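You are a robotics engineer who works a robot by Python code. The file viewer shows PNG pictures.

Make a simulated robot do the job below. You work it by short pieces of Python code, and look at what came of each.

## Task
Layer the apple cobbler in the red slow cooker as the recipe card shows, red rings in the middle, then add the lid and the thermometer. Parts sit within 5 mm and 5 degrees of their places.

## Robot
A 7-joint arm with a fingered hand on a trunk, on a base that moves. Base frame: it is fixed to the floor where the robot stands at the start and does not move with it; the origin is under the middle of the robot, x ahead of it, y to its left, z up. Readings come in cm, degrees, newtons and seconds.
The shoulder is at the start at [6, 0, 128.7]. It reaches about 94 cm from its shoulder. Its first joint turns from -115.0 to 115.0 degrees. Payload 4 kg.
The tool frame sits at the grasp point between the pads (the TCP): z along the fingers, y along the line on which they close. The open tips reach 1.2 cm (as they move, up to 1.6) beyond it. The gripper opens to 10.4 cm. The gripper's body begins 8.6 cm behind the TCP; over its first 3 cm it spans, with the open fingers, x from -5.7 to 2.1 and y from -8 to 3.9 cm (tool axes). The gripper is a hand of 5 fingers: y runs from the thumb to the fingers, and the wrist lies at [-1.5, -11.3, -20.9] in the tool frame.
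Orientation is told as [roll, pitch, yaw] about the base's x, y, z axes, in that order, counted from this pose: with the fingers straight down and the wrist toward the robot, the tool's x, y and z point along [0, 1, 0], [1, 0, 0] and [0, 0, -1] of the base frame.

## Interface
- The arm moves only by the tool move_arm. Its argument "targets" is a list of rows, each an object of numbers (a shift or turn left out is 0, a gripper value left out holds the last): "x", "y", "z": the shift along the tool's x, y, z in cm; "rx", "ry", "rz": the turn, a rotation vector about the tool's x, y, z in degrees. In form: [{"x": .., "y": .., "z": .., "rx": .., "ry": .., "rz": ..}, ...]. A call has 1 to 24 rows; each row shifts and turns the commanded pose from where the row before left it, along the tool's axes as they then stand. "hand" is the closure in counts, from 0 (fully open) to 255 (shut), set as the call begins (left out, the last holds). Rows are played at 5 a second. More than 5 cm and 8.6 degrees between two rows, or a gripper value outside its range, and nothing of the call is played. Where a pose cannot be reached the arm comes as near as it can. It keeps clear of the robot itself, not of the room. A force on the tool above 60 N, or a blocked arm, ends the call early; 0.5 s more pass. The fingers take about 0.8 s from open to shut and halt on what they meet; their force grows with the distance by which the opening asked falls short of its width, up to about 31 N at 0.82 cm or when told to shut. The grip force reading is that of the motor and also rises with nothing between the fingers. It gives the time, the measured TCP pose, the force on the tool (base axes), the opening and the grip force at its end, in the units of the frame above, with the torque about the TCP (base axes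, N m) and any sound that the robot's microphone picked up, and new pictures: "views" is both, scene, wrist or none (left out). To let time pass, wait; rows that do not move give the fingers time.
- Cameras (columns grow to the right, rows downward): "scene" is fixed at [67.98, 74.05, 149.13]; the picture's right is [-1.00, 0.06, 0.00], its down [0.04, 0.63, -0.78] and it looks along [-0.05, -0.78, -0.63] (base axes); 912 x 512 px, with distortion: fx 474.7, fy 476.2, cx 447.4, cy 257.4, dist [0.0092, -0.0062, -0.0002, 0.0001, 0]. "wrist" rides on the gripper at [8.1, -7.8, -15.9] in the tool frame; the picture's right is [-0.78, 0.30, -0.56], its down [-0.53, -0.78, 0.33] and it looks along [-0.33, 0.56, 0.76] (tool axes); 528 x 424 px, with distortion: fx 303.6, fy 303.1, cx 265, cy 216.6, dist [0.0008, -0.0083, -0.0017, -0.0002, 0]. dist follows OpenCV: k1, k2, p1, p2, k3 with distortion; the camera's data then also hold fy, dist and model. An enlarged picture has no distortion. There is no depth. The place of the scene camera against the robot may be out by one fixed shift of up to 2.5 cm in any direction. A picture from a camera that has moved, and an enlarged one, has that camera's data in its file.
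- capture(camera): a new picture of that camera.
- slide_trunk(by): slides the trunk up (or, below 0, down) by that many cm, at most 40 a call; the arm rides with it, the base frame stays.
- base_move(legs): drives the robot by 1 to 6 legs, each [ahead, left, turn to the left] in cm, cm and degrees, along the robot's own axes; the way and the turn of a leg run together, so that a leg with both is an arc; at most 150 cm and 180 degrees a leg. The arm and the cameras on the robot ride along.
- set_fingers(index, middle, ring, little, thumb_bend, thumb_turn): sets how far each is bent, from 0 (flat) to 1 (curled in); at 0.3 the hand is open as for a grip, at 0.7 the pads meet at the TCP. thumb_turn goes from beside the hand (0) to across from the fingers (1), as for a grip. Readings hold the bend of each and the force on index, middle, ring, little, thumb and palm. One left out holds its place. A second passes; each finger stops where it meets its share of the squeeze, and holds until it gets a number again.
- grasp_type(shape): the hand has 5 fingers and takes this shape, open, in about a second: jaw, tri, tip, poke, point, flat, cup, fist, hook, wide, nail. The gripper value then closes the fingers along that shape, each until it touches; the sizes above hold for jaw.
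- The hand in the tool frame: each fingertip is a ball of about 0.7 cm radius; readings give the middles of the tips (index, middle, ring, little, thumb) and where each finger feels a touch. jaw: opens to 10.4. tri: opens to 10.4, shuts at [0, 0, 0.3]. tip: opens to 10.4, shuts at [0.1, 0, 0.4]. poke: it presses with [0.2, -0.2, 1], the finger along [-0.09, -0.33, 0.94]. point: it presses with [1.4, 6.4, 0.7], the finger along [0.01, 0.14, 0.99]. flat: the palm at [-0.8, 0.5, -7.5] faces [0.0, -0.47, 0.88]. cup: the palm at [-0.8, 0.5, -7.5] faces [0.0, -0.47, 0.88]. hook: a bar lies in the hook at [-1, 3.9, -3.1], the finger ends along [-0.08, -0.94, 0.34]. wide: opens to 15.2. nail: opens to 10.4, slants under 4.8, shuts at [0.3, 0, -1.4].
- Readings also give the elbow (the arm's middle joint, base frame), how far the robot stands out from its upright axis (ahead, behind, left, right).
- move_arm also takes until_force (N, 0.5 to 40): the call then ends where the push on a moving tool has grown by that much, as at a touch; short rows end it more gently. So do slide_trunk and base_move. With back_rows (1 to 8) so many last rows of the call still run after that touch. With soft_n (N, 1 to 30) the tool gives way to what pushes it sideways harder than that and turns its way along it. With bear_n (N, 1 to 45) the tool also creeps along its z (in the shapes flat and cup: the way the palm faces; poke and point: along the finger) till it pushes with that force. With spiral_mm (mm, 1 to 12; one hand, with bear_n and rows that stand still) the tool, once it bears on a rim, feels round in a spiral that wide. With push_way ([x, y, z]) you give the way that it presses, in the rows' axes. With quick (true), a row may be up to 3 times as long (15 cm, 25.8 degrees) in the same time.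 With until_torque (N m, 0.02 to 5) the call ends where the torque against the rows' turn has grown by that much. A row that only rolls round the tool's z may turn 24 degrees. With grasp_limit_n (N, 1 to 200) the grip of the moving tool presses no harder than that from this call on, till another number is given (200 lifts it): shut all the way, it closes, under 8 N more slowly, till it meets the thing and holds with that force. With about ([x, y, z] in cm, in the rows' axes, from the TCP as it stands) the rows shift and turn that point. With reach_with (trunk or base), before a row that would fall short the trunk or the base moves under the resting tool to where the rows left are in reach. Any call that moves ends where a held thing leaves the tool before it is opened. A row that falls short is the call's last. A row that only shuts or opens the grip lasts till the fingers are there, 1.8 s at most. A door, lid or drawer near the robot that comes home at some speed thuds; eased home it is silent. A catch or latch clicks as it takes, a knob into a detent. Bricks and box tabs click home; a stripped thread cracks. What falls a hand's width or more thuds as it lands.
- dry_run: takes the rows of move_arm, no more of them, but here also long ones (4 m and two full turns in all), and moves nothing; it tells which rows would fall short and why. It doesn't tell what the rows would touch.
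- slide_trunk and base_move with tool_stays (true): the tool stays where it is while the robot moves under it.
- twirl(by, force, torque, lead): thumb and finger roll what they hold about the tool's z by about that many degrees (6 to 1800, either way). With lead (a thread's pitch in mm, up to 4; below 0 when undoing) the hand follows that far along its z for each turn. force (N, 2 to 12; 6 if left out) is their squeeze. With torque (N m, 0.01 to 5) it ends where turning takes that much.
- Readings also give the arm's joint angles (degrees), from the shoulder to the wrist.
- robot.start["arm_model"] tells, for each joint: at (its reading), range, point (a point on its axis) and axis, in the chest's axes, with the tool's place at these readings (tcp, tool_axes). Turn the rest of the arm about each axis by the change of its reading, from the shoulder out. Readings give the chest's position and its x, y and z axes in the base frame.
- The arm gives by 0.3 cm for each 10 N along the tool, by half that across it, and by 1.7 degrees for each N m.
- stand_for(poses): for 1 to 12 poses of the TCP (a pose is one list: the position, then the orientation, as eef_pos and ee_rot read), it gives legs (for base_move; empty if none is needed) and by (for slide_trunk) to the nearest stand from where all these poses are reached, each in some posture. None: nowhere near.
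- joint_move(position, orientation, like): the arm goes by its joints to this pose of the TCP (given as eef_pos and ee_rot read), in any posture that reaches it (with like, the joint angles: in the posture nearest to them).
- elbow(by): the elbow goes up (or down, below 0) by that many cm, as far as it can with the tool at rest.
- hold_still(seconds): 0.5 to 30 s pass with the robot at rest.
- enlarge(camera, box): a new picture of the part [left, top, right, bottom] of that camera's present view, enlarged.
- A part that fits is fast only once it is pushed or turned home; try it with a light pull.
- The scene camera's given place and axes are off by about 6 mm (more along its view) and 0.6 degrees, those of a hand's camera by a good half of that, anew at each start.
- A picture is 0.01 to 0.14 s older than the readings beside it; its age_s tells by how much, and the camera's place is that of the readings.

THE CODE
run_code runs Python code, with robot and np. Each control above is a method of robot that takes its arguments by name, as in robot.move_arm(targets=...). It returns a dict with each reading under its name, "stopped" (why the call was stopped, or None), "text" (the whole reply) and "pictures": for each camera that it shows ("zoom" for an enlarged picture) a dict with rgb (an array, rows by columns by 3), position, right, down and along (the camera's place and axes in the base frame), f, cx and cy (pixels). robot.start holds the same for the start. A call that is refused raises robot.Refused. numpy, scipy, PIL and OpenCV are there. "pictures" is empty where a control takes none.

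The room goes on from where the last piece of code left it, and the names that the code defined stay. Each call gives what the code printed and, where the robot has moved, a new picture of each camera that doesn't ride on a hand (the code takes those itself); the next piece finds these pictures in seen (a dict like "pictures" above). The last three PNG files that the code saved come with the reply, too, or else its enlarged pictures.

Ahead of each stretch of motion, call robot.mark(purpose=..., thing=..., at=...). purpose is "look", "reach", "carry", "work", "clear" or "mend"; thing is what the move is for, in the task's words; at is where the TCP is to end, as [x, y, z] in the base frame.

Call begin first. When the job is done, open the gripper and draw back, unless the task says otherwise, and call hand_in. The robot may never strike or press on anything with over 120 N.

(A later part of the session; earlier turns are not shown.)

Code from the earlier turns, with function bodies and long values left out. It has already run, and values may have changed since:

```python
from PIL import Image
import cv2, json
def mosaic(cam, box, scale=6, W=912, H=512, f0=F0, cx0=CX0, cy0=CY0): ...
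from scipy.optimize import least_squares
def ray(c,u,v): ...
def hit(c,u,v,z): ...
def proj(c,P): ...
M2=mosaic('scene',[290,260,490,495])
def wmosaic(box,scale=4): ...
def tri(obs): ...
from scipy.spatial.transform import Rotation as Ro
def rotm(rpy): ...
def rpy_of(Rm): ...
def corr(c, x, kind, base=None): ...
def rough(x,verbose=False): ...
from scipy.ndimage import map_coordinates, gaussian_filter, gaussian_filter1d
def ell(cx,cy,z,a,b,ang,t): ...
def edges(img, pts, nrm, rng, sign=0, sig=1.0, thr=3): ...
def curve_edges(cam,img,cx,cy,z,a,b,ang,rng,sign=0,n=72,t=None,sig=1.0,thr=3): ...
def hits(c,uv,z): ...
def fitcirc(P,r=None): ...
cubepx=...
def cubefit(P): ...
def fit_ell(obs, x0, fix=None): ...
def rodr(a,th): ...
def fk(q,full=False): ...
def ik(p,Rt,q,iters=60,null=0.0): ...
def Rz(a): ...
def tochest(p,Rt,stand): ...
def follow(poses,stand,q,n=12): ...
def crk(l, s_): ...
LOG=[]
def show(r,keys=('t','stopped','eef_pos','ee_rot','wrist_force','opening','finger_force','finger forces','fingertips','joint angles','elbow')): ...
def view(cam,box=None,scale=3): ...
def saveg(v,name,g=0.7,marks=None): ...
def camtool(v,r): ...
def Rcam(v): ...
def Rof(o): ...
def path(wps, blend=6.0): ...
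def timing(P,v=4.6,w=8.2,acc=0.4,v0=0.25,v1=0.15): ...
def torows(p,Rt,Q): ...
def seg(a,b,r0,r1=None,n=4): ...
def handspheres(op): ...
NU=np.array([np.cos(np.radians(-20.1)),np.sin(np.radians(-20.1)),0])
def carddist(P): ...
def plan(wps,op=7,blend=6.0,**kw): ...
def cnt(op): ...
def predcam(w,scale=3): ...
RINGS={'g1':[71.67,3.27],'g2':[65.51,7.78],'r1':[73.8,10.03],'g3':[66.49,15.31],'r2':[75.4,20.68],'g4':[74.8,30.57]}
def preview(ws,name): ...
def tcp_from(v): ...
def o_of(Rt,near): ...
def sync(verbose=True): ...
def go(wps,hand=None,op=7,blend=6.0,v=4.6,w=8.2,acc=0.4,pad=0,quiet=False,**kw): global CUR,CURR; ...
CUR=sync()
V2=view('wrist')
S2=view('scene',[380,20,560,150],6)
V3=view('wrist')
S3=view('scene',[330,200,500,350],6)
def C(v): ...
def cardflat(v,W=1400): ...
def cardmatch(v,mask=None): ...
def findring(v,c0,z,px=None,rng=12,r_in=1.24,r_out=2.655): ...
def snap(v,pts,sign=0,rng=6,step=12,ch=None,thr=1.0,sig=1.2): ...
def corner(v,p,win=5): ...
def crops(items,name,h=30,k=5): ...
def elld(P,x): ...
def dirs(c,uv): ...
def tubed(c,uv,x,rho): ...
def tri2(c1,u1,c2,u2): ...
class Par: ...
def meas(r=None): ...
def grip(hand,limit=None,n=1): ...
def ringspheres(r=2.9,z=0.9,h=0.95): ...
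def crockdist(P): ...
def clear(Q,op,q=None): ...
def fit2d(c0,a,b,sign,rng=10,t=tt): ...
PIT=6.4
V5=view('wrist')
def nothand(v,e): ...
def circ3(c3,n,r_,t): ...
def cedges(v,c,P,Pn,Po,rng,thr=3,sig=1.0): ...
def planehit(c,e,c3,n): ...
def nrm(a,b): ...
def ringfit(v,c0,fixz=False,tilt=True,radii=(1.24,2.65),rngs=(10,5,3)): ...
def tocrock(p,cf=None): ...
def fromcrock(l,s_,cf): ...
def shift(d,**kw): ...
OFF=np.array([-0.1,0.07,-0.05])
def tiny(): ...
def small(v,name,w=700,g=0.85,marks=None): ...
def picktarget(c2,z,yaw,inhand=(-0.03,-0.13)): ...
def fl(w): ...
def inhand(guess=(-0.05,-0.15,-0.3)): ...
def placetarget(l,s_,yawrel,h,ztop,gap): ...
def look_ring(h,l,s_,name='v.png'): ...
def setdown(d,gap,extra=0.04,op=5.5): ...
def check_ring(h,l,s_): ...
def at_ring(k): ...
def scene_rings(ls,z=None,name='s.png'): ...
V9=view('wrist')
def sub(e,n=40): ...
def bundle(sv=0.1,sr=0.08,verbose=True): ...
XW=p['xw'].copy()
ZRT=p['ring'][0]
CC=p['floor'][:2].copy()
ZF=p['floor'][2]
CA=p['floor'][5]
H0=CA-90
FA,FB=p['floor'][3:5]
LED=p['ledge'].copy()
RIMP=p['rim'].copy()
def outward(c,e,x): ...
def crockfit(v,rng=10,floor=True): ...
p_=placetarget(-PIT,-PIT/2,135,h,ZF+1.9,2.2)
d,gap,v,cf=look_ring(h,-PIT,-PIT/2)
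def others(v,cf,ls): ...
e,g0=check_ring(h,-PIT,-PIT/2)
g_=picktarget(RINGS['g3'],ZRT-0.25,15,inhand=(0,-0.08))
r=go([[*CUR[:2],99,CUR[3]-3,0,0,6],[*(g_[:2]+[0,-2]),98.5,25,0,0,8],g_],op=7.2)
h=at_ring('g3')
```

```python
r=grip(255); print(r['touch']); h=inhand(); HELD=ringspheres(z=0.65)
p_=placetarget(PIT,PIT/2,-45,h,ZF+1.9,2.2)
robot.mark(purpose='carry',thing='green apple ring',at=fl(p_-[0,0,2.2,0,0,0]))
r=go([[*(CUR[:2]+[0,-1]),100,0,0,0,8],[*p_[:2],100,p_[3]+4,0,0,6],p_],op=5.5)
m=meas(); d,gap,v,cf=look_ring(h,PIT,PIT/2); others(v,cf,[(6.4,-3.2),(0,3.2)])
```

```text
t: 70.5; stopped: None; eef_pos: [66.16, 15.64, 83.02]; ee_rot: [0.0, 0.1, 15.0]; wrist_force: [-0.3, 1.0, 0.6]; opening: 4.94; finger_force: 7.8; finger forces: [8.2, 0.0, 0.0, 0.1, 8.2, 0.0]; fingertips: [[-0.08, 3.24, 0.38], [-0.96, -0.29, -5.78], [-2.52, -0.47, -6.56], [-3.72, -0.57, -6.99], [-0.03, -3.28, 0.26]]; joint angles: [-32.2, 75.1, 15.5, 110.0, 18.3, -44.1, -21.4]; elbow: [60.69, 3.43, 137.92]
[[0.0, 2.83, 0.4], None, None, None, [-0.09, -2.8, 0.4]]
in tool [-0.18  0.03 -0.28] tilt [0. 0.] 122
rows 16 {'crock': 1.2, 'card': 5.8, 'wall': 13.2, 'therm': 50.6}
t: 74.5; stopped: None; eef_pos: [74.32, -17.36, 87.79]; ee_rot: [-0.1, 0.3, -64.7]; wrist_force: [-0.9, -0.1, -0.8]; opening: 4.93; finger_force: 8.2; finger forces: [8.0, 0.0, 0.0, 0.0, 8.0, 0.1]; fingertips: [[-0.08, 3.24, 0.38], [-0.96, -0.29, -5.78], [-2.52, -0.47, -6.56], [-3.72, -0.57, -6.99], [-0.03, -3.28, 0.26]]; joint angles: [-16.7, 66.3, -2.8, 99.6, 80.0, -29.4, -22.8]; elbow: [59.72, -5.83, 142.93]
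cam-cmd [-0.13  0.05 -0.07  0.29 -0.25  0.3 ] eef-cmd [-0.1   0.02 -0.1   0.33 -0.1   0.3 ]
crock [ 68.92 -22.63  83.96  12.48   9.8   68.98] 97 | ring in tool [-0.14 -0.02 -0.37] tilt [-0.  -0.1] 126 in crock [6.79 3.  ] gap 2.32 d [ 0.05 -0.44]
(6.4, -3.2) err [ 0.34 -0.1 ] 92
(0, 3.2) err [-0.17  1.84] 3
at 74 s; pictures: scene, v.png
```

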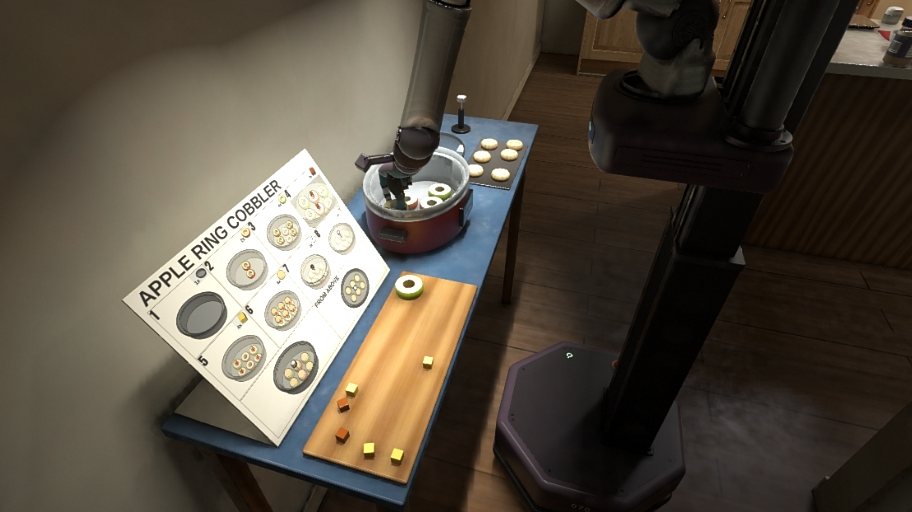

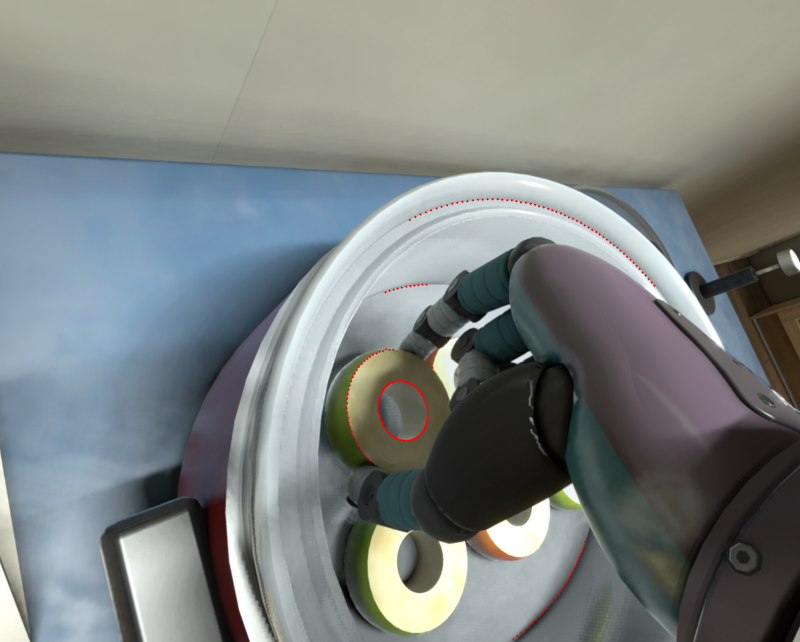

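```python
PLACED={'FM':np.array([-0.01,3.18]),'NM':np.array([-0.11,-3.25]),'NR':np.array([-6.43,-3.28])}
def localise(v,rings=None,floor=True,excl=None,verbose=True):
    # fits a small pose change of this wrist picture against crock + placed rings; stores it in v['dx']
    rings=list(PLACED) if rings is None else rings
    g=v['rgb'].astype(float).mean(2); v['dx']=np.zeros(6)
    XF=np.r_[CC,ZF,FA,FB,CA]; XL=np.r_[CC,ZF+LED[0],LED[1:],CA]; XR=np.r_[CC,ZF+RIMP[0],RIMP[1:3],CA]
    t=np.linspace(0,2*np.pi,72,endpoint=False); up=np.array([0,0,1.])
    for rg in (11,5,3):
        c=C(v)
        def keep(e):
            e=e[nothand(v,e)]
            if excl is not None and len(e):
                for z in np.linspace(excl[2]-excl[4],excl[2],4): e=e[np.linalg.norm(hits(c,e,z)[:,:2]-excl[:2],axis=1)>excl[3]]
            return e
        inside=lambda e: e[elld(hits(c,e,ZF+7.6),np.r_[CC,0,12.6,9.9,CA])<-0.1]
        ef=inside(keep(curve_edges(c,g,*XF,rg,-1,n=240,sig=1.2,thr=1.2)))
        if not floor: ef=ef[:0]
        el=keep(curve_edges(c,g,*XL,rg*1.3,-1,n=240,sig=1.2,thr=1.2)); el=el[outward(c,el,XL)>0.1]
        ER=[]
        for k in rings:
            c3=np.r_[crk(*PLACED[k]),ZF+1.9]
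            for r_ in (1.24,2.65): ER.append((c3,r_,inside(keep(cedges(v,c,circ3(c3,up,r_,t),circ3(c3,up,r_,t+1e-3),None,rg)))))
        def f(dx):
            c=corr(v,XW+dx,'wrist')
            o=[elld(hits(c,ef,ZF),XF)/0.04,elld(hits(c,el,XL[2]),XL)/0.04]+[(np.linalg.norm(hits(c,e,c3[2])[:,:2]-c3[:2],axis=1)-r_)/0.06 for c3,r_,e in ER]
            o=np.concatenate(o); k_=1.5 if rg==11 else 0.6
            return np.r_[np.sign(o)*k_*np.sqrt(np.log1p((o/k_)**2))*0.5,dx[:3]/0.12,dx[3:]/0.1]
        so=least_squares(f,v['dx']); v['dx']=so.x
    E=np.vstack([ef,el]+[e for _,_,e in ER]); inl=np.abs(so.fun[:-6])<0.35
    if verbose: print('localise',so.x.round(2),'inliers',inl.sum(),'of',len(E))
    return E[inl]
def held_world(v,h,**kw):
    tp,Rt=tcp_from(corr(v,v.get('dx',np.zeros(6)),'wrist')); x,er=ringfit(v,tp+Rt@h,**kw); return x,er,Rt.T@(x[:3]-tp)
def look_ring(h,l,s_,name='v.png',v=None):
    if v is None: v=view('wrist'); v['r']=LOG[-1]
    tp,Rt=tcp_from(v); ec=localise(v,excl=np.r_[tp+Rt@h,3.1,1.9]); x,er,hh=held_world(v,h)
    gap=x[2]-1.9-ZF; d=crk(l,s_)-x[:2]
    print('ring in tool',hh.round(2),'tilt',np.degrees(x[3:]).round(1),len(er),'err',(tocrock(x)-[l,s_]).round(2),'gap',round(gap,2),'d',d.round(2))
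    if name: small(v,name,800,marks=list(ec)+list(er))
    return d,gap,v,tocrock(x)
d,gap,v,_=look_ring(h,PIT,PIT/2,v=v)
cf0=np.r_[CC,ZF,FA,FB,CA]; others(v,cf0,[(6.4,-3.2),(0,-3.2)])
```

```text
localise [-0.04  0.03 -0.04 -0.03 -0.03 -0.  ] inliers 140 of 141
ring in tool [-0.13 -0.02 -0.38] tilt [-0.  -0.2] 126 err [ 0.11 -0.05] gap 2.27 d [ 0.01 -0.12]
(6.4, -3.2) err [0.2  0.08] 92
(0, -3.2) err [-0.1  -0.05] 54
at 74 s; pictures: v.png
```

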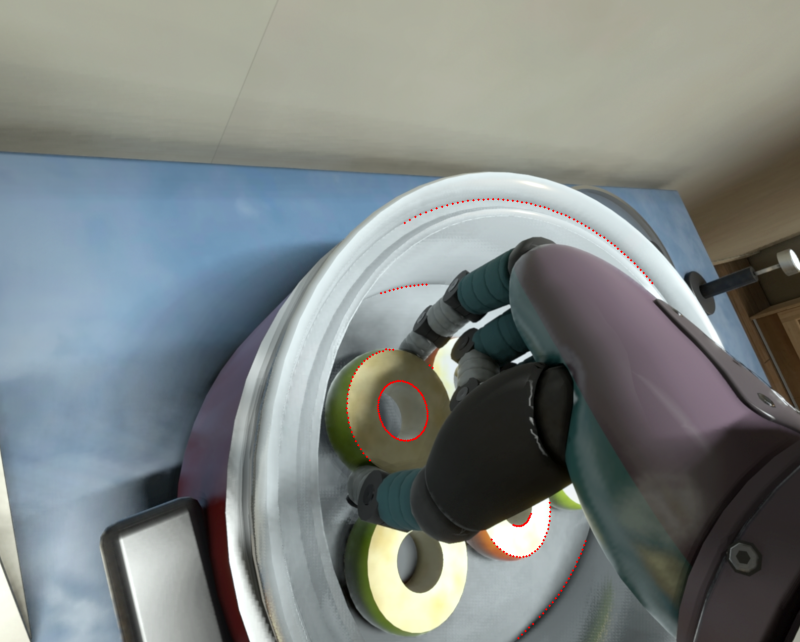

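```python
PLACED['NL']=np.array([6.6,-3.12]); tiny()
r=setdown(d*0.7,gap,extra=0.02); assert r['stopped'] is None
d,g0,v,pos=look_ring(h,PIT,PIT/2,name=None); assert np.linalg.norm(d)<0.25 and abs(g0)<0.2
PLACED['FL']=pos
robot.mark(purpose='clear',thing='green apple ring',at=fl(CUR))
r=grip(cnt(7.0)); HELD=np.zeros((0,4))
g_=picktarget(RINGS['g1'],ZRT-0.25,-80,inhand=(0,-0.08))
robot.mark(purpose='reach',thing='green apple ring',at=fl(g_))
r=go([[*CUR[:2],98.5,CUR[3],0,0,5],[*(g_[:2]+[0,0]),98.5,-78,0,0,6],g_],op=7.2)
m=meas(); h=at_ring('g1')
```

```text
setdown None [0.16, 0.56, 0.42] [74.45, -17.42, 85.61] 76.3
localise [-0.04  0.06 -0.1  -0.04  0.01 -0.  ] inliers 229 of 234
ring in tool [-0.07 -0.01 -0.44] tilt [-0. -1.] 93 err [0.18 0.1 ] gap 0.1 d [-0.16 -0.14]
t: 77.8; stopped: None; eef_pos: [74.46, -17.43, 85.59]; ee_rot: [-0.1, 0.3, -64.7]; wrist_force: [-0.2, -0.1, -0.1]; opening: 7.15; finger_force: 0.0; finger forces: [0.0, 0.0, 0.1, 0.0, 0.0, 0.0]; fingertips: [[-0.03, 4.19, 0.38], [-0.87, -0.41, -4.79], [-2.52, -0.69, -5.57], [-3.66, -0.78, -6.28], [-0.05, -4.32, 0.26]]; joint angles: [-16.7, 70.0, -2.8, 97.2, 78.1, -29.6, -20.4]; elbow: [60.56, -5.72, 140.89]
rows 13 {'crock': 1.4, 'card': 4.0, 'wall': 13.1, 'therm': 50.5}
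t: 80.9; stopped: None; eef_pos: [71.38, 3.64, 83.18]; ee_rot: [-0.3, 0.0, -79.8]; wrist_force: [-0.2, -0.2, -0.3]; opening: 7.14; finger_force: 0.0; finger forces: [0.0, 0.0, 0.0, 0.0, 0.0, 0.1]; fingertips: [[-0.03, 4.19, 0.38], [-0.87, -0.41, -4.79], [-2.48, -0.71, -5.5], [-3.55, -0.8, -6.15], [-0.05, -4.32, 0.26]]; joint angles: [-37.2, 75.9, 9.0, 87.7, 112.7, -50.1, -19.9]; elbow: [60.11, 6.62, 137.4]
cam-cmd [-0.07  0.13 -0.03  0.27 -0.41 -0.03] eef-cmd [-0.01  0.08  0.09  0.2  -0.3   0.  ]
g1 in tool [-0.06 -0.05 -0.16] 112
at 81 s; pictures: scene, t.png, g.png
```

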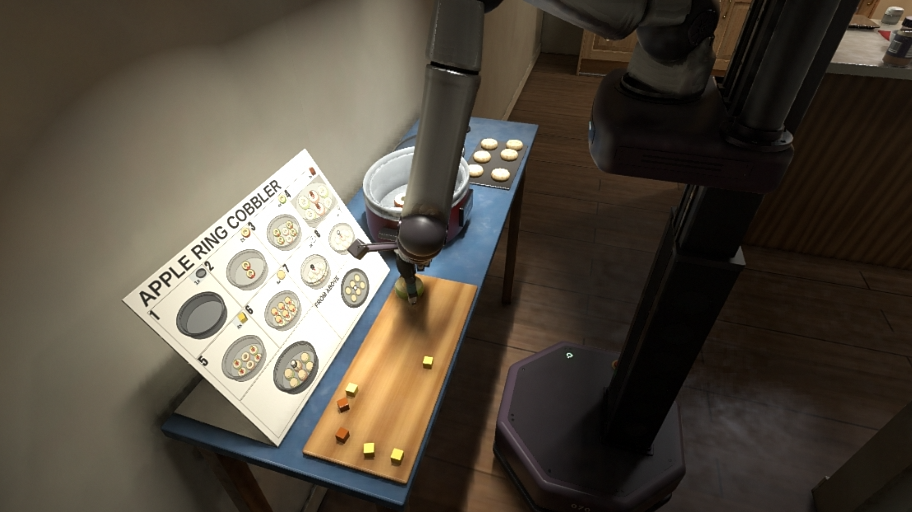

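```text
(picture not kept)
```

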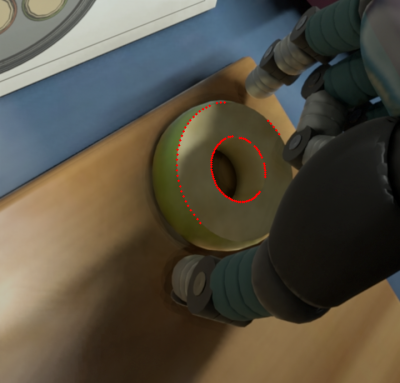

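```python
def vline(obs):
    A=[];b=[]
    for v,pa,pb in obs:
        c=C(v); n=np.cross(ray(c,*pa),ray(c,*pb)); n=n[:2]/np.linalg.norm(n[:2]); A.append(n); b.append(n@c['position'][:2])
    return np.linalg.lstsq(np.array(A),np.array(b),rcond=None)[0]
wl=vline([(V2,(697,0),(555,262)),(V5,(457,0),(373,266)),(v,(277*1.98,0),(213*1.98,162*1.98))]); print('wall seam',wl,'u',wl@NU[:2])
r=grip(255); print(r['touch']); h=inhand(); HELD=ringspheres(z=0.75)
p_=placetarget(-PIT,PIT/2,-135,h,ZF+1.9,2.2)
wps=[[*(CUR[:2]+[-0.5,0]),100.5,-85,0,0,7],[*p_[:2],100.5,p_[3]+5,0,0,6],p_]
Q,rows=plan(wps,op=5.5); print(robot.dry_run(targets=rows)['text']); tiny()
```

```text
wall seam [ 91.98847255 -23.17473427] u 94.35006792869821
t: 82.4; stopped: None; eef_pos: [71.4, 3.63, 83.17]; ee_rot: [-0.2, -0.1, -79.7]; wrist_force: [0.4, 0.1, -0.4]; opening: 5.13; finger_force: 8.4; finger forces: [6.5, 0.0, 0.0, 0.1, 6.5, 0.0]; fingertips: [[0.02, 3.22, 0.38], [-0.89, -0.34, -5.09], [-2.54, -0.65, -5.74], [-3.6, -0.8, -6.3], [-0.03, -3.37, 0.31]]; joint angles: [-37.2, 75.9, 9.0, 87.7, 112.6, -50.0, -19.9]; elbow: [59.89, 6.37, 137.03]
[[0.09, 2.83, 0.42], None, None, None, [-0.07, -2.84, 0.24]]
in tool [-0.07 -0.01 -0.17] tilt [ 0.1 -0.6] 117
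rows 16 clear {'crock': 1.2, 'card': 4.7, 'wall': 2.3, 'therm': 40.2}
every row is in reach
fingertips at the last pose, as now bent (base frame): [[67.0, -30.8, 87.5], [69.9, -28.5, 93.0], [69.5, -26.9, 93.7], [69.1, -25.9, 94.3], [73.0, -28.0, 87.6]]
at 82 s; pictures: scene, t.png
```

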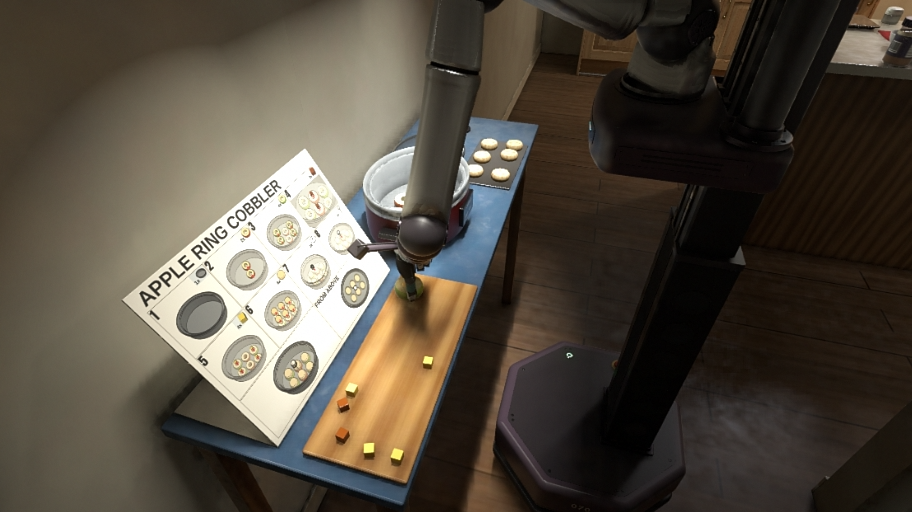

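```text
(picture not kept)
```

```python
robot.mark(purpose='carry',thing='green apple ring',at=fl(p_-[0,0,2.2,0,0,0]))
r=go(wps,op=5.5)
m=meas(); d,gap,v,pos=look_ring(h,-PIT,PIT/2); others(v,cf0,[(6.4,3.2),(6.4,-3.2),(-6.4,-3.2),(0,3.2)])
```

```text
rows 16 {'crock': 1.2, 'card': 4.7, 'wall': 2.3, 'therm': 40.2}
t: 86.2; stopped: None; eef_pos: [70.0, -29.69, 88.06]; ee_rot: [0.0, -0.3, -154.7]; wrist_force: [-0.9, 0.6, -0.1]; opening: 5.08; finger_force: 7.8; finger forces: [7.1, 0.0, 0.0, 0.0, 7.1, 0.0]; fingertips: [[0.02, 3.22, 0.38], [-0.96, -0.28, -5.86], [-2.45, -0.56, -6.45], [-3.72, -0.54, -7.11], [-0.03, -3.37, 0.31]]; joint angles: [6.5, 77.0, 9.9, 65.9, 141.7, -71.0, -23.2]; elbow: [58.19, -18.92, 136.81]
cam-cmd [ 0.1  -0.12  0.01  0.4  -0.14 -0.36] eef-cmd [ 0.1  -0.12  0.06  0.33  0.   -0.3 ]
localise [ 0.17  0.09  0.02 -0.01 -0.02 -0.02] inliers 248 of 250
ring in tool [ 0.02 -0.05 -0.28] tilt [-0.7  0.6] 125 err [-0.01  0.22] gap 2.42 d [-0.21  0.09]
(6.4, 3.2) err [-0.46  0.53] 9
(6.4, -3.2) err [0.21 0.08] 102
(-6.4, -3.2) err [-1.14 -0.51] 4
(0, 3.2) err [-0.04 -0.01] 90
at 86 s; pictures: scene, v.png
```

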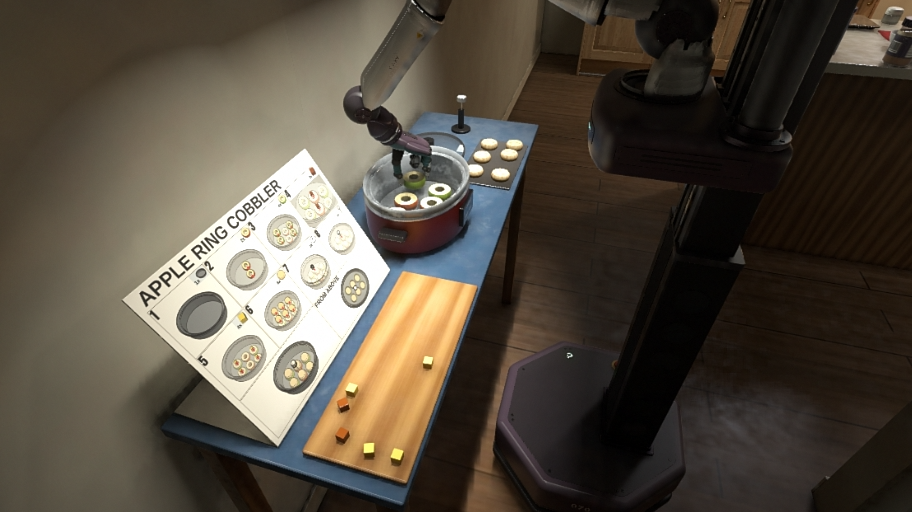

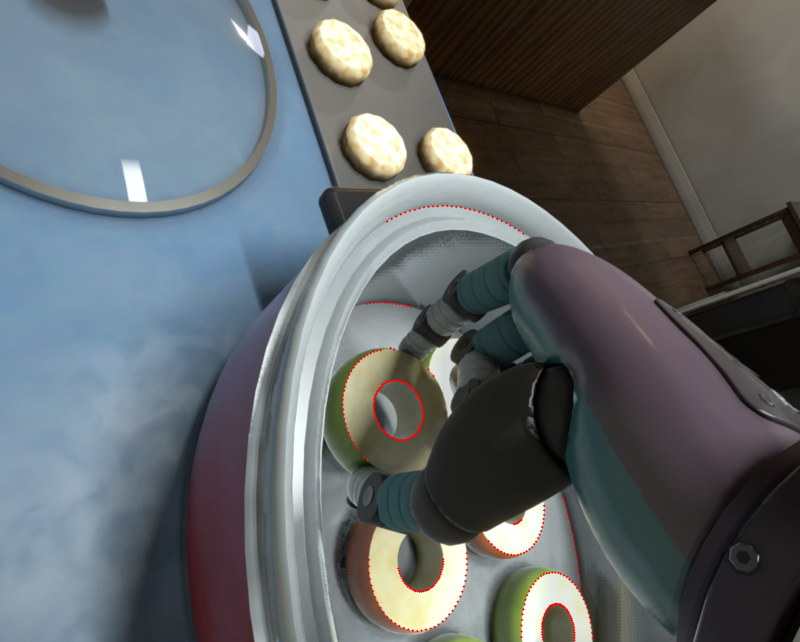

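```python
VFR=v
r=setdown(d*0.8,gap,extra=-0.02); assert r['stopped'] is None
d,g0,v,pos=look_ring(h,-PIT,PIT/2,name=None); assert np.linalg.norm(d)<0.25 and abs(g0)<0.2
PLACED['FR']=pos
robot.mark(purpose='clear',thing='green apple ring',at=fl(CUR))
r=grip(cnt(7.0)); HELD=np.zeros((0,4))
_=scene_rings([(0,3.2),(0,-3.2),(-6.4,-3.2),(-6.4,3.2)],name='s.png')
SC=view('scene',[325,345,445,475],6)
ZB=ZRT-1.9
def cubecorners(x,side):
    a=np.radians(x[3])+np.arange(4)*np.pi/2+np.pi/4
    top=np.stack([x[0]+side/np.sqrt(2)*np.cos(a),x[1]+side/np.sqrt(2)*np.sin(a),np.full(4,x[2])],1)
    return top,top-[0,0,side]
m2=C(M2); CUBES={}
im=SC['rgb'].copy(); c=C(SC)
for k,px in cubepx.items():
    side=1.5 if k[0]=='y' else 1.4
    cc,a,l=cubefit(hits(m2,np.array(px,float),ZB+side)); CUBES[k]=np.r_[cc,a]; print(k,cc.round(2),round(a,1),l.round(2))
    top,bot=cubecorners(CUBES[k],side)
    for P in (top,bot): cv2.polylines(im,[(proj(c,P)*8).astype(np.int32)],True,(0,0,255),1,cv2.LINE_AA,3)
Image.fromarray(cv2.resize(im,None,fx=1.6,fy=1.6,interpolation=cv2.INTER_CUBIC)).save('d.png')
```

```text
setdown None [-0.18, 0.08, 1.22] [69.81, -29.35, 85.7] 88.2
localise [ 0.05  0.06 -0.02 -0.03 -0.03 -0.06] inliers 248 of 248
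ring in tool [-0.   -0.03 -0.28] tilt [-0.8 -0.1] 112 err [ 0.11 -0.1 ] gap 0.03 d [ 0.05 -0.13]
t: 89.7; stopped: None; eef_pos: [69.7, -29.47, 85.67]; ee_rot: [0.0, -0.3, -154.7]; wrist_force: [0.3, -0.1, 0.1]; opening: 7.32; finger_force: 0.2; finger forces: [0.0, 0.0, 0.0, 0.1, 0.0, 0.0]; fingertips: [[-0.01, 4.16, 0.33], [-0.85, -0.42, -4.74], [-2.45, -0.64, -5.7], [-3.58, -0.8, -6.17], [0.0, -4.36, 0.37]]; joint angles: [6.3, 80.3, 9.9, 64.1, 141.0, -69.7, -22.3]; elbow: [58.78, -19.0, 134.57]
(0, 3.2) err [-0.03 -0.02] 172
(0, -3.2) err [-0.11 -0.05] 127
(-6.4, -3.2) err [-0.03 -0.08] 164
(-6.4, 3.2) err [ 0.11 -0.12] 145
y1 [67.96 22.44 82.94] -12.0 [1.44 1.45 1.48 1.43]
y2 [80.35 27.13 82.94] -17.0 [1.4  1.51 1.49 1.45]
b1 [81.5  29.7  82.84] 25.1 [1.38 1.29 1.43 1.32]
b2 [80.99 34.87 82.84] -30.7 [1.28 1.4  1.4  1.39]
y3 [76.86 37.53 82.94] 2.7 [1.46 1.38 1.47 1.35]
y4 [72.79 38.73 82.94] -19.0 [1.44 1.41 1.48 1.41]
at 90 s; pictures: scene, s.png, d.png
```

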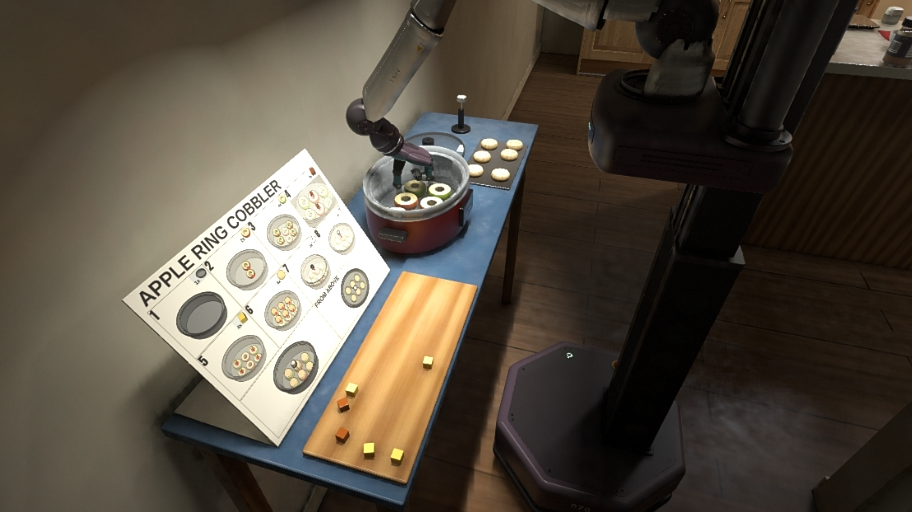

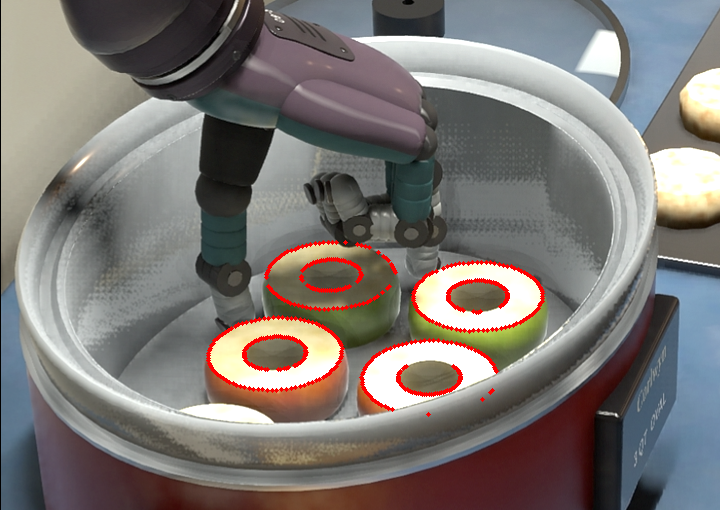

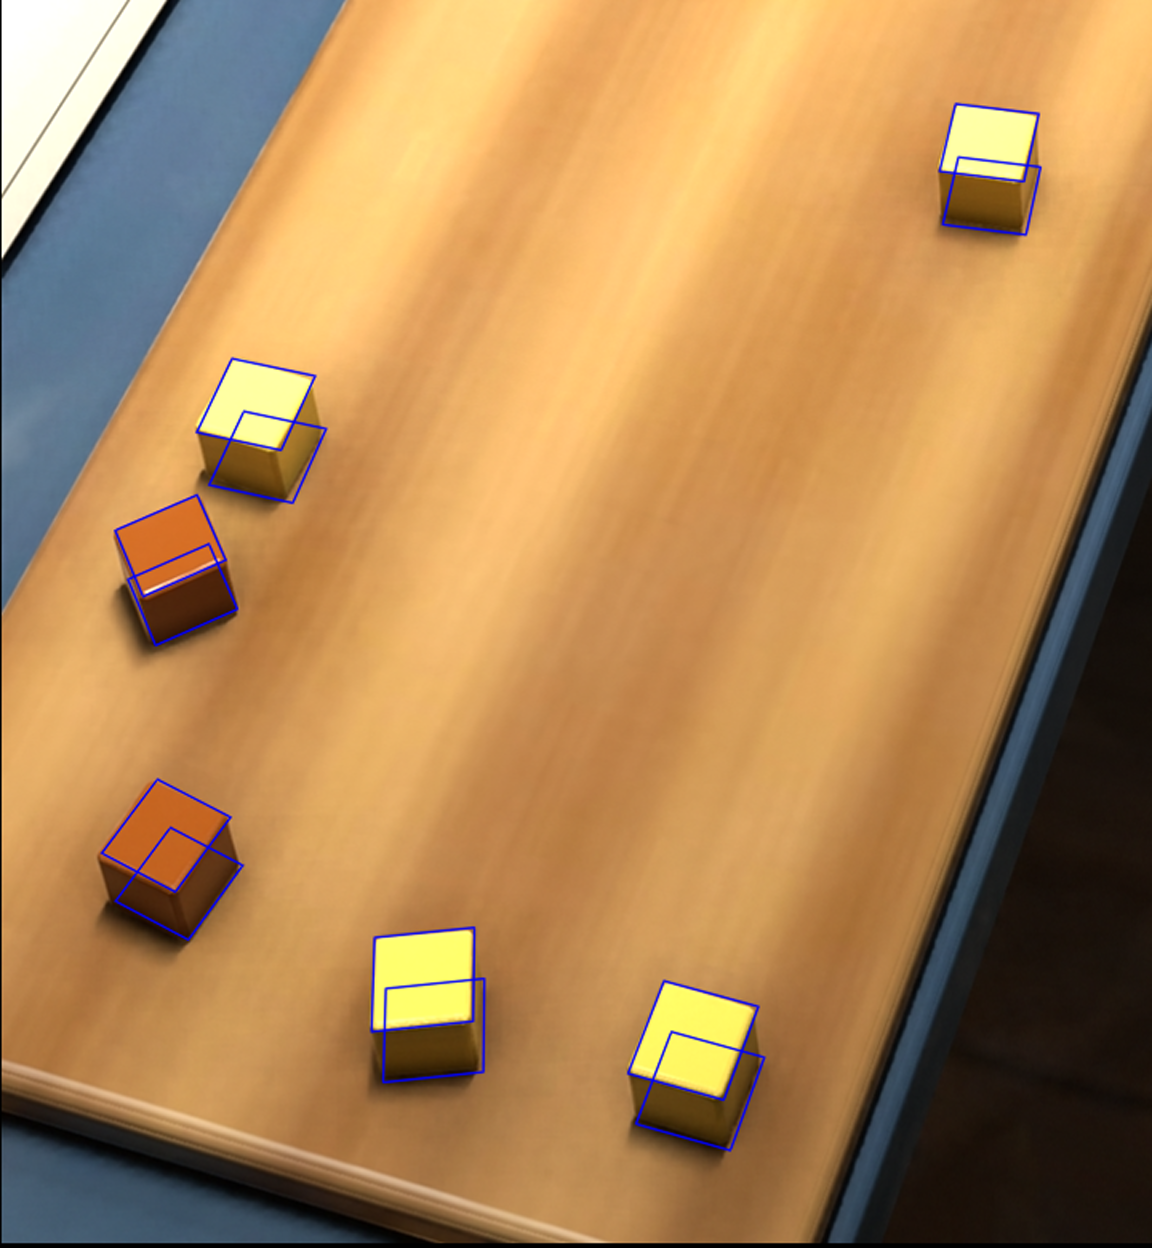

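```python
VERT=np.array([[x,y,z] for x in(-1,1) for y in(-1,1) for z in(-1,1)],float)
EDG=[(i,j) for i in range(8) for j in range(i+1,8) if np.abs(VERT[i]-VERT[j]).sum()==2]
def cubeR(x): return Ro.from_euler('xyz',[x[4],x[5],x[3]],degrees=True).as_matrix()
def segdist(c,e,A,B):
    d=dirs(c,e); u=(B-A)/np.linalg.norm(B-A); n=np.cross(d,u); n/=np.linalg.norm(n,axis=1)[:,None]; return n@(A-c['position'])
def cubefit3(v,x0,side=1.4,free=(1,1,0,1,0,0,0),rngs=(7,4,2.5),mask=None,prior=None,bottom=True):
    # x=[cx,cy,cz(centre),yaw,rx,ry,side]
    c=C(v); x=np.r_[x0,[0]*(6-len(x0)),side].astype(float); x00=x.copy(); free=np.array(free,bool); sc=v['f']/910 if v['kind']=='wrist' else 1
    for rg in rngs:
        Rm=cubeR(x); Pv=x[:3]+VERT*x[6]/2@Rm.T; cl=Rm.T@(c['position']-x[:3]); E=[]
        for i,j in EDG:
            mid=(VERT[i]+VERT[j])/2; ax=np.nonzero(mid)[0]; vis=[mid[a]*cl[a]>x[6]/2+0.08*np.linalg.norm(cl) for a in ax]; vis0=[mid[a]*cl[a]>x[6]/2 for a in ax]
            if not any(vis) or (sum(vis0)==2 and sum(vis)<2): continue
            if not bottom and mid[2]<0: continue
            t=np.linspace(0.15,0.85,14)[:,None]; P=Pv[i]+(Pv[j]-Pv[i])*t
            e=cedges0(v,c,P,P+(Pv[j]-Pv[i])*1e-3,rg*sc)
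            if mask is not None and len(e): e=e[mask(e)]
            if len(e)>=3: E.append((i,j,e,sum(vis0)))
        def f(y):
            z=x.copy(); z[free]=y; Pv=z[:3]+VERT*z[6]/2@cubeR(z).T
            o=np.concatenate([segdist(c,e,Pv[i],Pv[j])*(1 if k==1 else 0.6) for i,j,e,k in E])
            pr=(z-x00)[free]*(np.array([.01,.01,.03,.001,.002,.002,.01]) if prior is None else np.array(prior))[free]
            return np.r_[o,pr]
        so=least_squares(f,x[free],loss='cauchy',f_scale=0.04 if rg==rngs[0] else 0.02); x[free]=so.x
    e=np.vstack([a[2] for a in E]); inl=np.abs(so.fun[:len(e)])<0.04
    return x,e[inl]
def cedges0(v,c,P,Pn,rng,thr=3,sig=1.0):
    p_=proj(c,P); tg=proj(c,Pn)-p_; tg/=np.linalg.norm(tg,axis=1)[:,None]; nr=np.stack([tg[:,1],-tg[:,0]],1)
    ts=np.arange(-rng,rng+0.01,0.25); XY=p_[:,None,:]+ts[None,:,None]*nr[:,None,:]; g=0
    if 'sq' not in v: v['sq']=np.sqrt(v['rgb'].astype(np.float32)/255)*255
    img=v['sq']
    for ch in range(3):
        pr=sum(map_coordinates(img[...,ch],[XY[...,1]+k*tg[:,None,1],XY[...,0]+k*tg[:,None,0]],order=1,mode='nearest') for k in(-1,0,1))/3
        g=g+(gaussian_filter1d(pr,sig*4,axis=1,order=1)*4)**2
    g=np.sqrt(g); i=g.argmax(1); ok=(i>0)&(i<len(ts)-1)&(g.max(1)>thr)
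    e=p_+ts[i][:,None]*nr; ok&=(e[:,0]>3)&(e[:,1]>3)&(e[:,0]<img.shape[1]-4)&(e[:,1]<img.shape[0]-4)
    return e[ok]
CUB={}
for k in CUBES:
    x,e=cubefit3(SC,np.r_[CUBES[k][:2],ZB+0.7,CUBES[k][3]],free=(1,1,0,1,0,0,1)); CUB[k]=x; print(k,x.round(2),len(e))
for k in ('y3','y4','b2'):
    x,e=cubefit3(V9,CUB[k][:4],side=CUB[k][6],free=(1,1,1,1,0,0,0),rngs=(10,5,3)); print('wrist',k,x.round(2),len(e))
ims=[]
for S_,V_ in ((S2,V2),(S3,V3)):
    tp,Rt=tcp_from(V_); c=C(S_); im=(255*(S_['rgb']/255.)**0.7).astype(np.uint8).copy()
    for sp in handspheres(8.0):
        P=tp+Rt@sp[:3]; q=proj(c,P)[0]; cv2.circle(im,(int(q[0]),int(q[1])),int(sp[3]*c['f']/((P-c['position'])@c['along'])),(255,255,0),1)
    ims.append(im[:720,300:1020] if S_ is S2 else im[:720,130:850])
Image.fromarray(np.hstack(ims)).save('d.png')
for nm,l,s_ in (('FM',0,3.2),('NM',0,-3.2),('FL',6.4,3.2),('NL',6.4,-3.2),('NR',-6.4,-3.2),('FR',-6.4,3.2)):
    print(nm,{y:clear([np.r_[crk(l,s_),87.2,y+H0,0,0]],2.4)['crock'] for y in (-90,0,90)})
```

```text
y1 [ 67.99  22.41  82.14 -12.96   0.     0.     1.48] 125
y2 [ 80.4   27.1   82.14 -19.62   0.     0.     1.48] 126
b1 [81.49 29.71 82.14 23.93  0.    0.    1.41] 70
b2 [ 81.05  34.9   82.14 -26.32   0.     0.     1.42] 125
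y3 [76.88 37.53 82.14  2.16  0.    0.    1.5 ] 115
y4 [ 72.82  38.68  82.14 -18.41   0.     0.     1.45] 124
wrist y3 [77.22 37.41 81.69  0.64  0.    0.    1.5 ] 98
wrist y4 [ 72.88  38.6   82.01 -20.44   0.     0.     1.45] 126
wrist b2 [ 80.91  34.83  82.29 -27.26   0.     0.     1.42] 126
FM {-90: 4.5, 0: 1.7, 90: 0.8}
NM {-90: 0.8, 0: 1.2, 90: 4.5}
FL {-90: 0.1, 0: 0.7, 90: -0.9}
NL {-90: -0.1, 0: 0.0, 90: 0.8}
NR {-90: -0.9, 0: 0.0, 90: 0.1}
FR {-90: 0.8, 0: -0.9, 90: -0.1}
at 90 s; pictures: d.png
```

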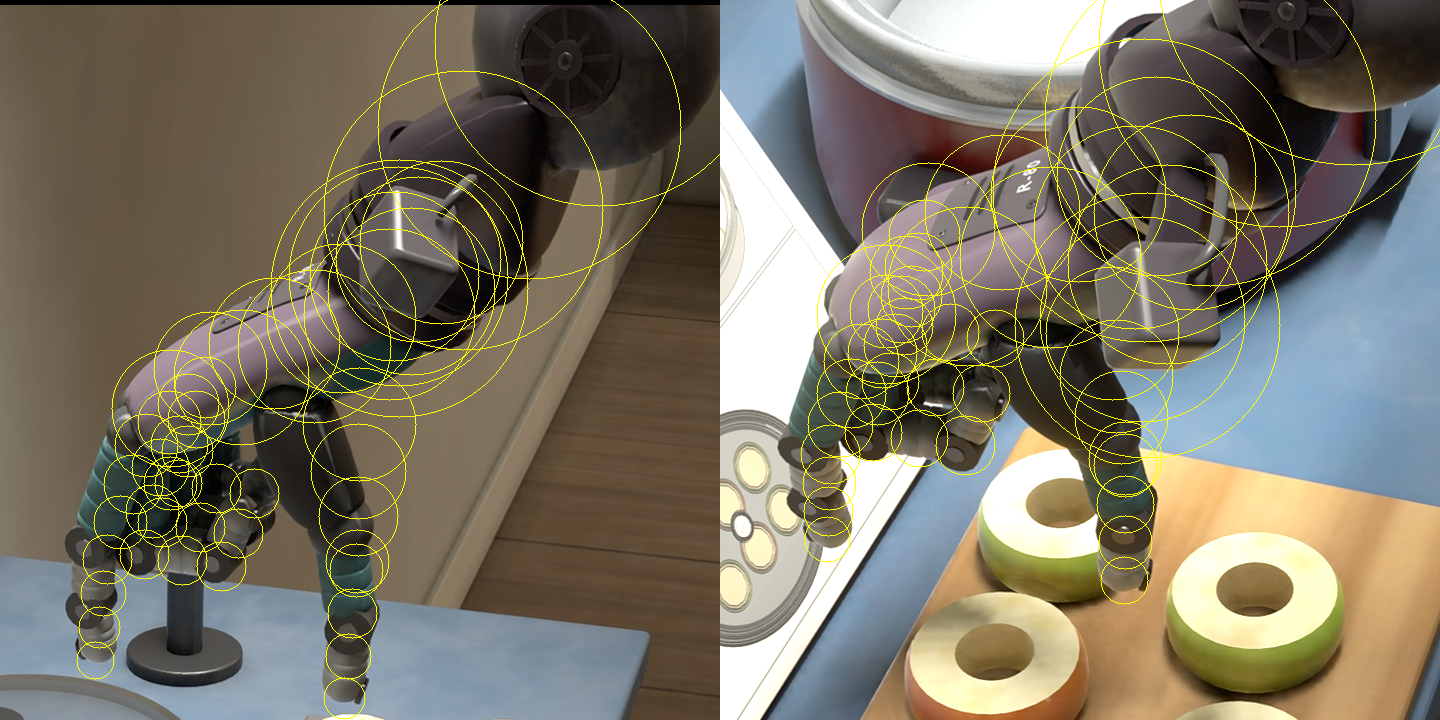

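```python
CUB['b2'][3]=-27; CUB['y3'][3]=1.5; CUB['y4'][3]=-19.5
def toolplane(S_,V_,px,x):
    tp,Rt=tcp_from(V_); c=C(S_); return (Rt.T@(planehit(c,np.array([px],float),tp+Rt[:,0]*x,Rt[:,0])[0]-tp)).round(1)
print([toolplane(S2,V2,px,x).tolist() for px,x in (((385,610),0.9),((385,547),1.3),((428,432),1.6),((436,555),-0.2),((513,565),-0.2),((648,633),0.9),((643,535),0.6),((598,425),0.8))])
g_=np.r_[CUB['b1'][:2]-OFF[:2],ZB+1.4+3.5,CUB['b1'][3]-90,0,0]
robot.mark(purpose='reach',thing='brown cube',at=fl(g_-[0,0,3.5,0,0,0]))
r=go([[*CUR[:2],99,CUR[3]+2,0,0,6],[69,2,98.5,-90,0,0,9],[*(g_[:2]+[-1,-1]),92,g_[3],0,0,5],g_],op=7.2)
m=meas()
def cubeview(k,name='g.png',box=(130,190,330,380),**kw):
    v=view('wrist',list(box),4); tp,Rt=tcp_from(v)
    x,e=cubefit3(v,CUB[k][:4],side=CUB[k][6],free=(1,1,0,1,0,0,0),rngs=(12,5,3),**kw)
    print(k,'wrist',x.round(2),len(e),'in tool',(Rt.T@(x[:3]-tp)).round(2)); small(v,name,600,marks=e); return x,v
x,v=cubeview('b1')
```

```text
[[0.9, 4.7, -1.5], [1.3, 4.5, -4.0], [1.6, 2.8, -8.3], [-0.2, 3.2, -3.3], [-0.2, 0.3, -3.4], [0.9, -5.0, -2.1], [0.6, -4.6, -5.4], [0.8, -2.9, -9.0]]
rows 20 {'crock': 1.6, 'card': 4.7, 'wall': 2.5, 'therm': 40.0}
t: 94.3; stopped: None; eef_pos: [81.52, 29.83, 86.36]; ee_rot: [-0.1, 0.2, -66.2]; wrist_force: [0.0, -0.4, -0.3]; opening: 7.32; finger_force: 0.0; finger forces: [0.1, 0.1, 0.0, 0.1, 0.1, 0.0]; fingertips: [[-0.01, 4.16, 0.33], [-0.85, -0.42, -4.74], [-2.55, -0.72, -5.51], [-3.58, -0.8, -6.17], [0.01, -4.27, 0.3]]; joint angles: [-55.3, 95.6, 26.9, 28.8, 115.1, -79.4, -51.4]; elbow: [55.77, 16.12, 125.59]
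cam-cmd [ 0.01  0.28 -0.06 -0.02 -0.09  0.07] eef-cmd [-0.07  0.19  0.02 -0.13 -0.1   0.2 ]
b1 wrist [81.74 29.82 82.14 24.78  0.    0.    1.41] 110 in tool [0.1  0.15 4.14]
at 94 s; pictures: scene, g.png
```

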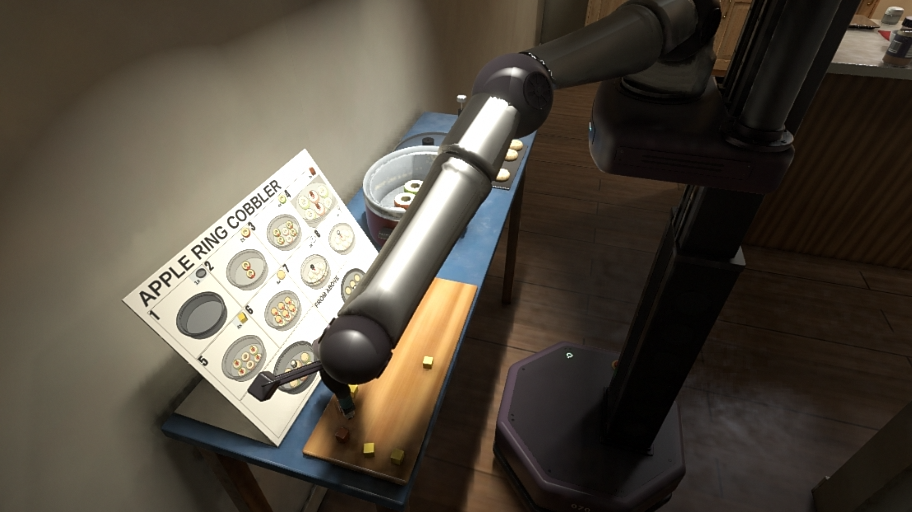

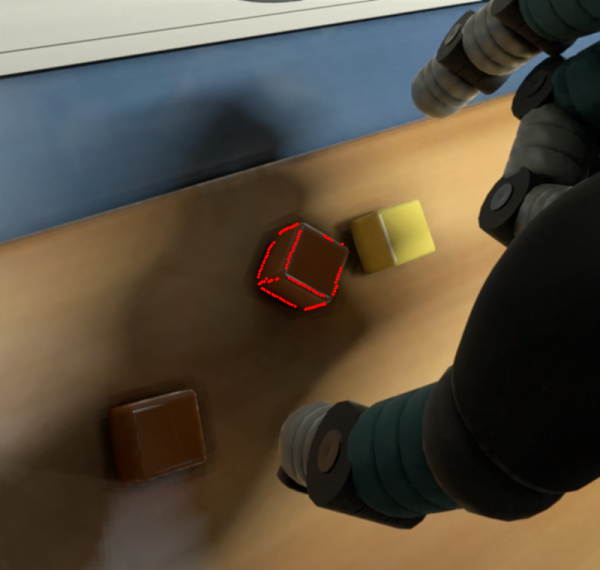

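```python
def tocube(x,v,topz=0.0,pin=(0.0,-0.05),k=0.85):
    tp,Rt=tcp_from(v); h=Rt.T@(x[:3]-tp); d=Rt@np.array([(h[0]-pin[0])*k,(h[1]-pin[1])*k,0]); d[2]=0
    dz=-(h[2]-x[6]/2-topz); dy=(x[3]-o_of(Rt,CUR[3])[0]+45)%90-45
    return d,dz,dy
d,dz,dy=tocube(x,v); print(d,dz,dy)
r=go([CUR+np.r_[d[:2],dz*0.4,dy*0.7,0,0],CUR+np.r_[d[:2],dz,dy*0.7,0,0]],hand=cnt(2.2),v=1.1,op=2.4,blend=0.5)
m=meas()
x,v=cubeview('b1',box=(190,210,310,330))
S_=view('scene',[315,375,385,435],6); small(S_,'s.png',700,g=0.5)
```

```text
[ 0.14459421 -0.12475855  0.        ] -3.436234931411125 0.8724172286309795
rows 6 {'crock': 28.7, 'card': 4.4, 'wall': 22.8, 'therm': 97.7}
t: 96.7; stopped: None; eef_pos: [81.5, 29.64, 82.98]; ee_rot: [-0.1, 0.1, -65.2]; wrist_force: [-0.4, 0.0, 0.4]; opening: 1.97; finger_force: 0.0; finger forces: [0.0, 0.0, 0.0, 0.0, 0.0, 0.1]; fingertips: [[-0.02, 1.87, 0.38], [-0.81, -0.42, -4.7], [-2.55, -0.72, -5.51], [-3.58, -0.8, -6.17], [0.0, -1.86, 0.35]]; joint angles: [-56.6, 101.4, 27.2, 21.9, 114.4, -78.4, -53.8]; elbow: [55.25, 16.76, 121.94]
cam-cmd [-0.19  0.16  0.02  0.25 -0.27  0.11] eef-cmd [-0.23  0.13  0.08  0.26 -0.1   0.1 ]
b1 wrist [81.62 29.71 82.14 27.2   0.    0.    1.41] 111 in tool [ 0.09 -0.01  0.78]
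at 97 s; pictures: scene, g.png, s.png
```

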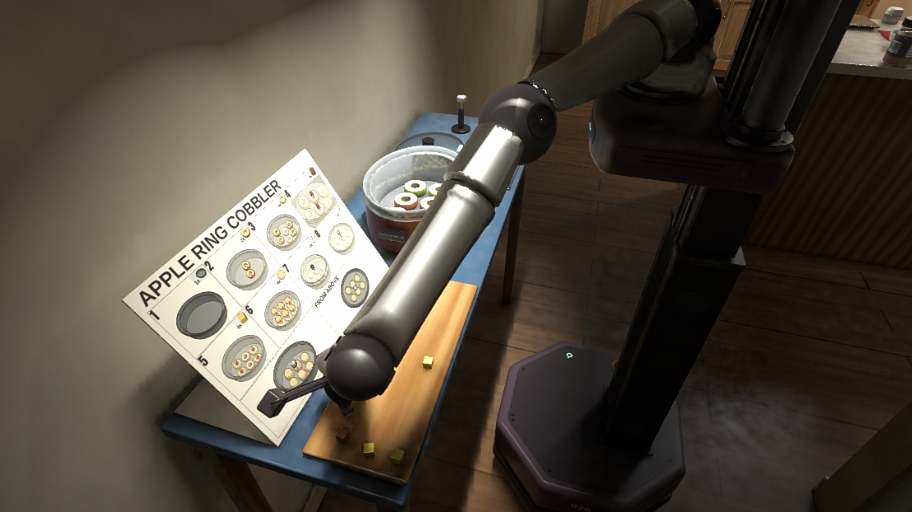

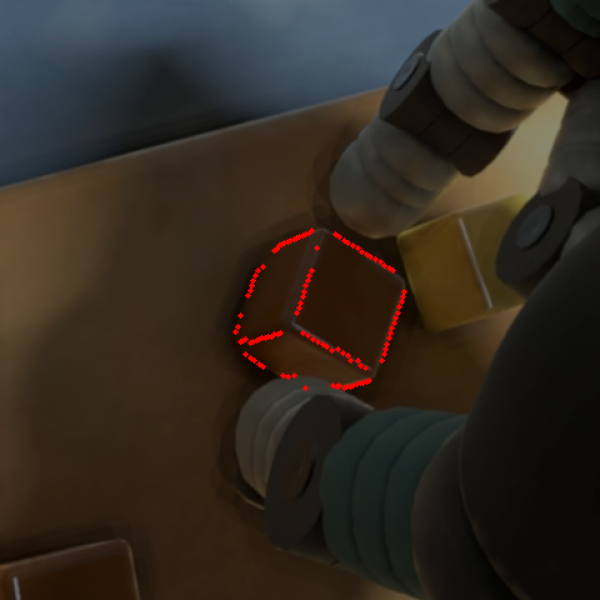

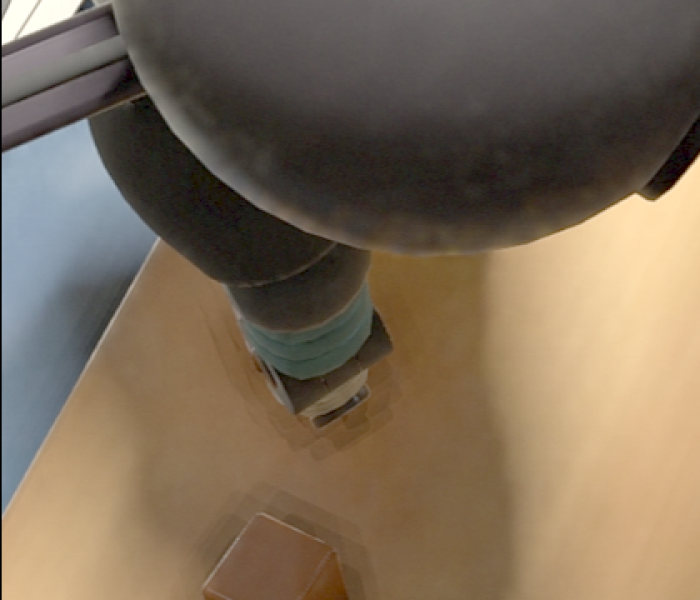

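```python
r=grip(255,5); print(r['touch'])
v=view('wrist',[225,240,295,310],6); tp,Rt=tcp_from(v)
x,e=cubefit3(v,x[:4],side=1.41,free=(1,1,0,1,0,0,0),rngs=(5,3),bottom=False); print(x.round(2),len(e),(Rt.T@(x[:3]-tp)).round(2))
im=cv2.resize((255*(v['rgb']/255.)**0.5).astype(np.uint8),None,fx=2,fy=2,interpolation=cv2.INTER_CUBIC); c=C(v)
Pv=x[:3]+VERT*x[6]/2@cubeR(x).T
for q in proj(c,Pv): cv2.circle(im,(int(2*q[0]),int(2*q[1])),3,(255,0,0),-1)
for i in (0,4):
    P=tp+Rt@np.array(r['fingertips'][i]); q=proj(c,P)[0]; cv2.circle(im,(int(2*q[0]),int(2*q[1])),int(2*0.7*c['f']/((P-c['position'])@c['along'])),(0,255,255),1)
Image.fromarray(im).save('g.png')
```

```text
t: 98.0; stopped: None; eef_pos: [81.5, 29.62, 83.0]; ee_rot: [-0.1, 0.1, -65.2]; wrist_force: [0.8, -0.4, 0.6]; opening: 0.57; finger_force: 5.1; finger forces: [6.4, 0.0, 0.0, 0.0, 6.5, 0.0]; fingertips: [[0.09, 1.06, 0.56], [-0.78, -0.37, -5.32], [-2.51, -0.78, -6.03], [-3.61, -0.69, -6.58], [0.02, -1.37, 0.24]]; joint angles: [-56.6, 101.4, 27.2, 22.0, 114.4, -78.3, -53.8]; elbow: [55.21, 16.52, 122.19]
[[0.09, 0.69, 0.45], None, None, None, [-0.04, -0.87, 0.27]]
[81.59 29.78 82.14 27.78  0.    0.    1.41] 79 [ 0.09 -0.08  0.8 ]
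at 98 s; pictures: scene, g.png
```

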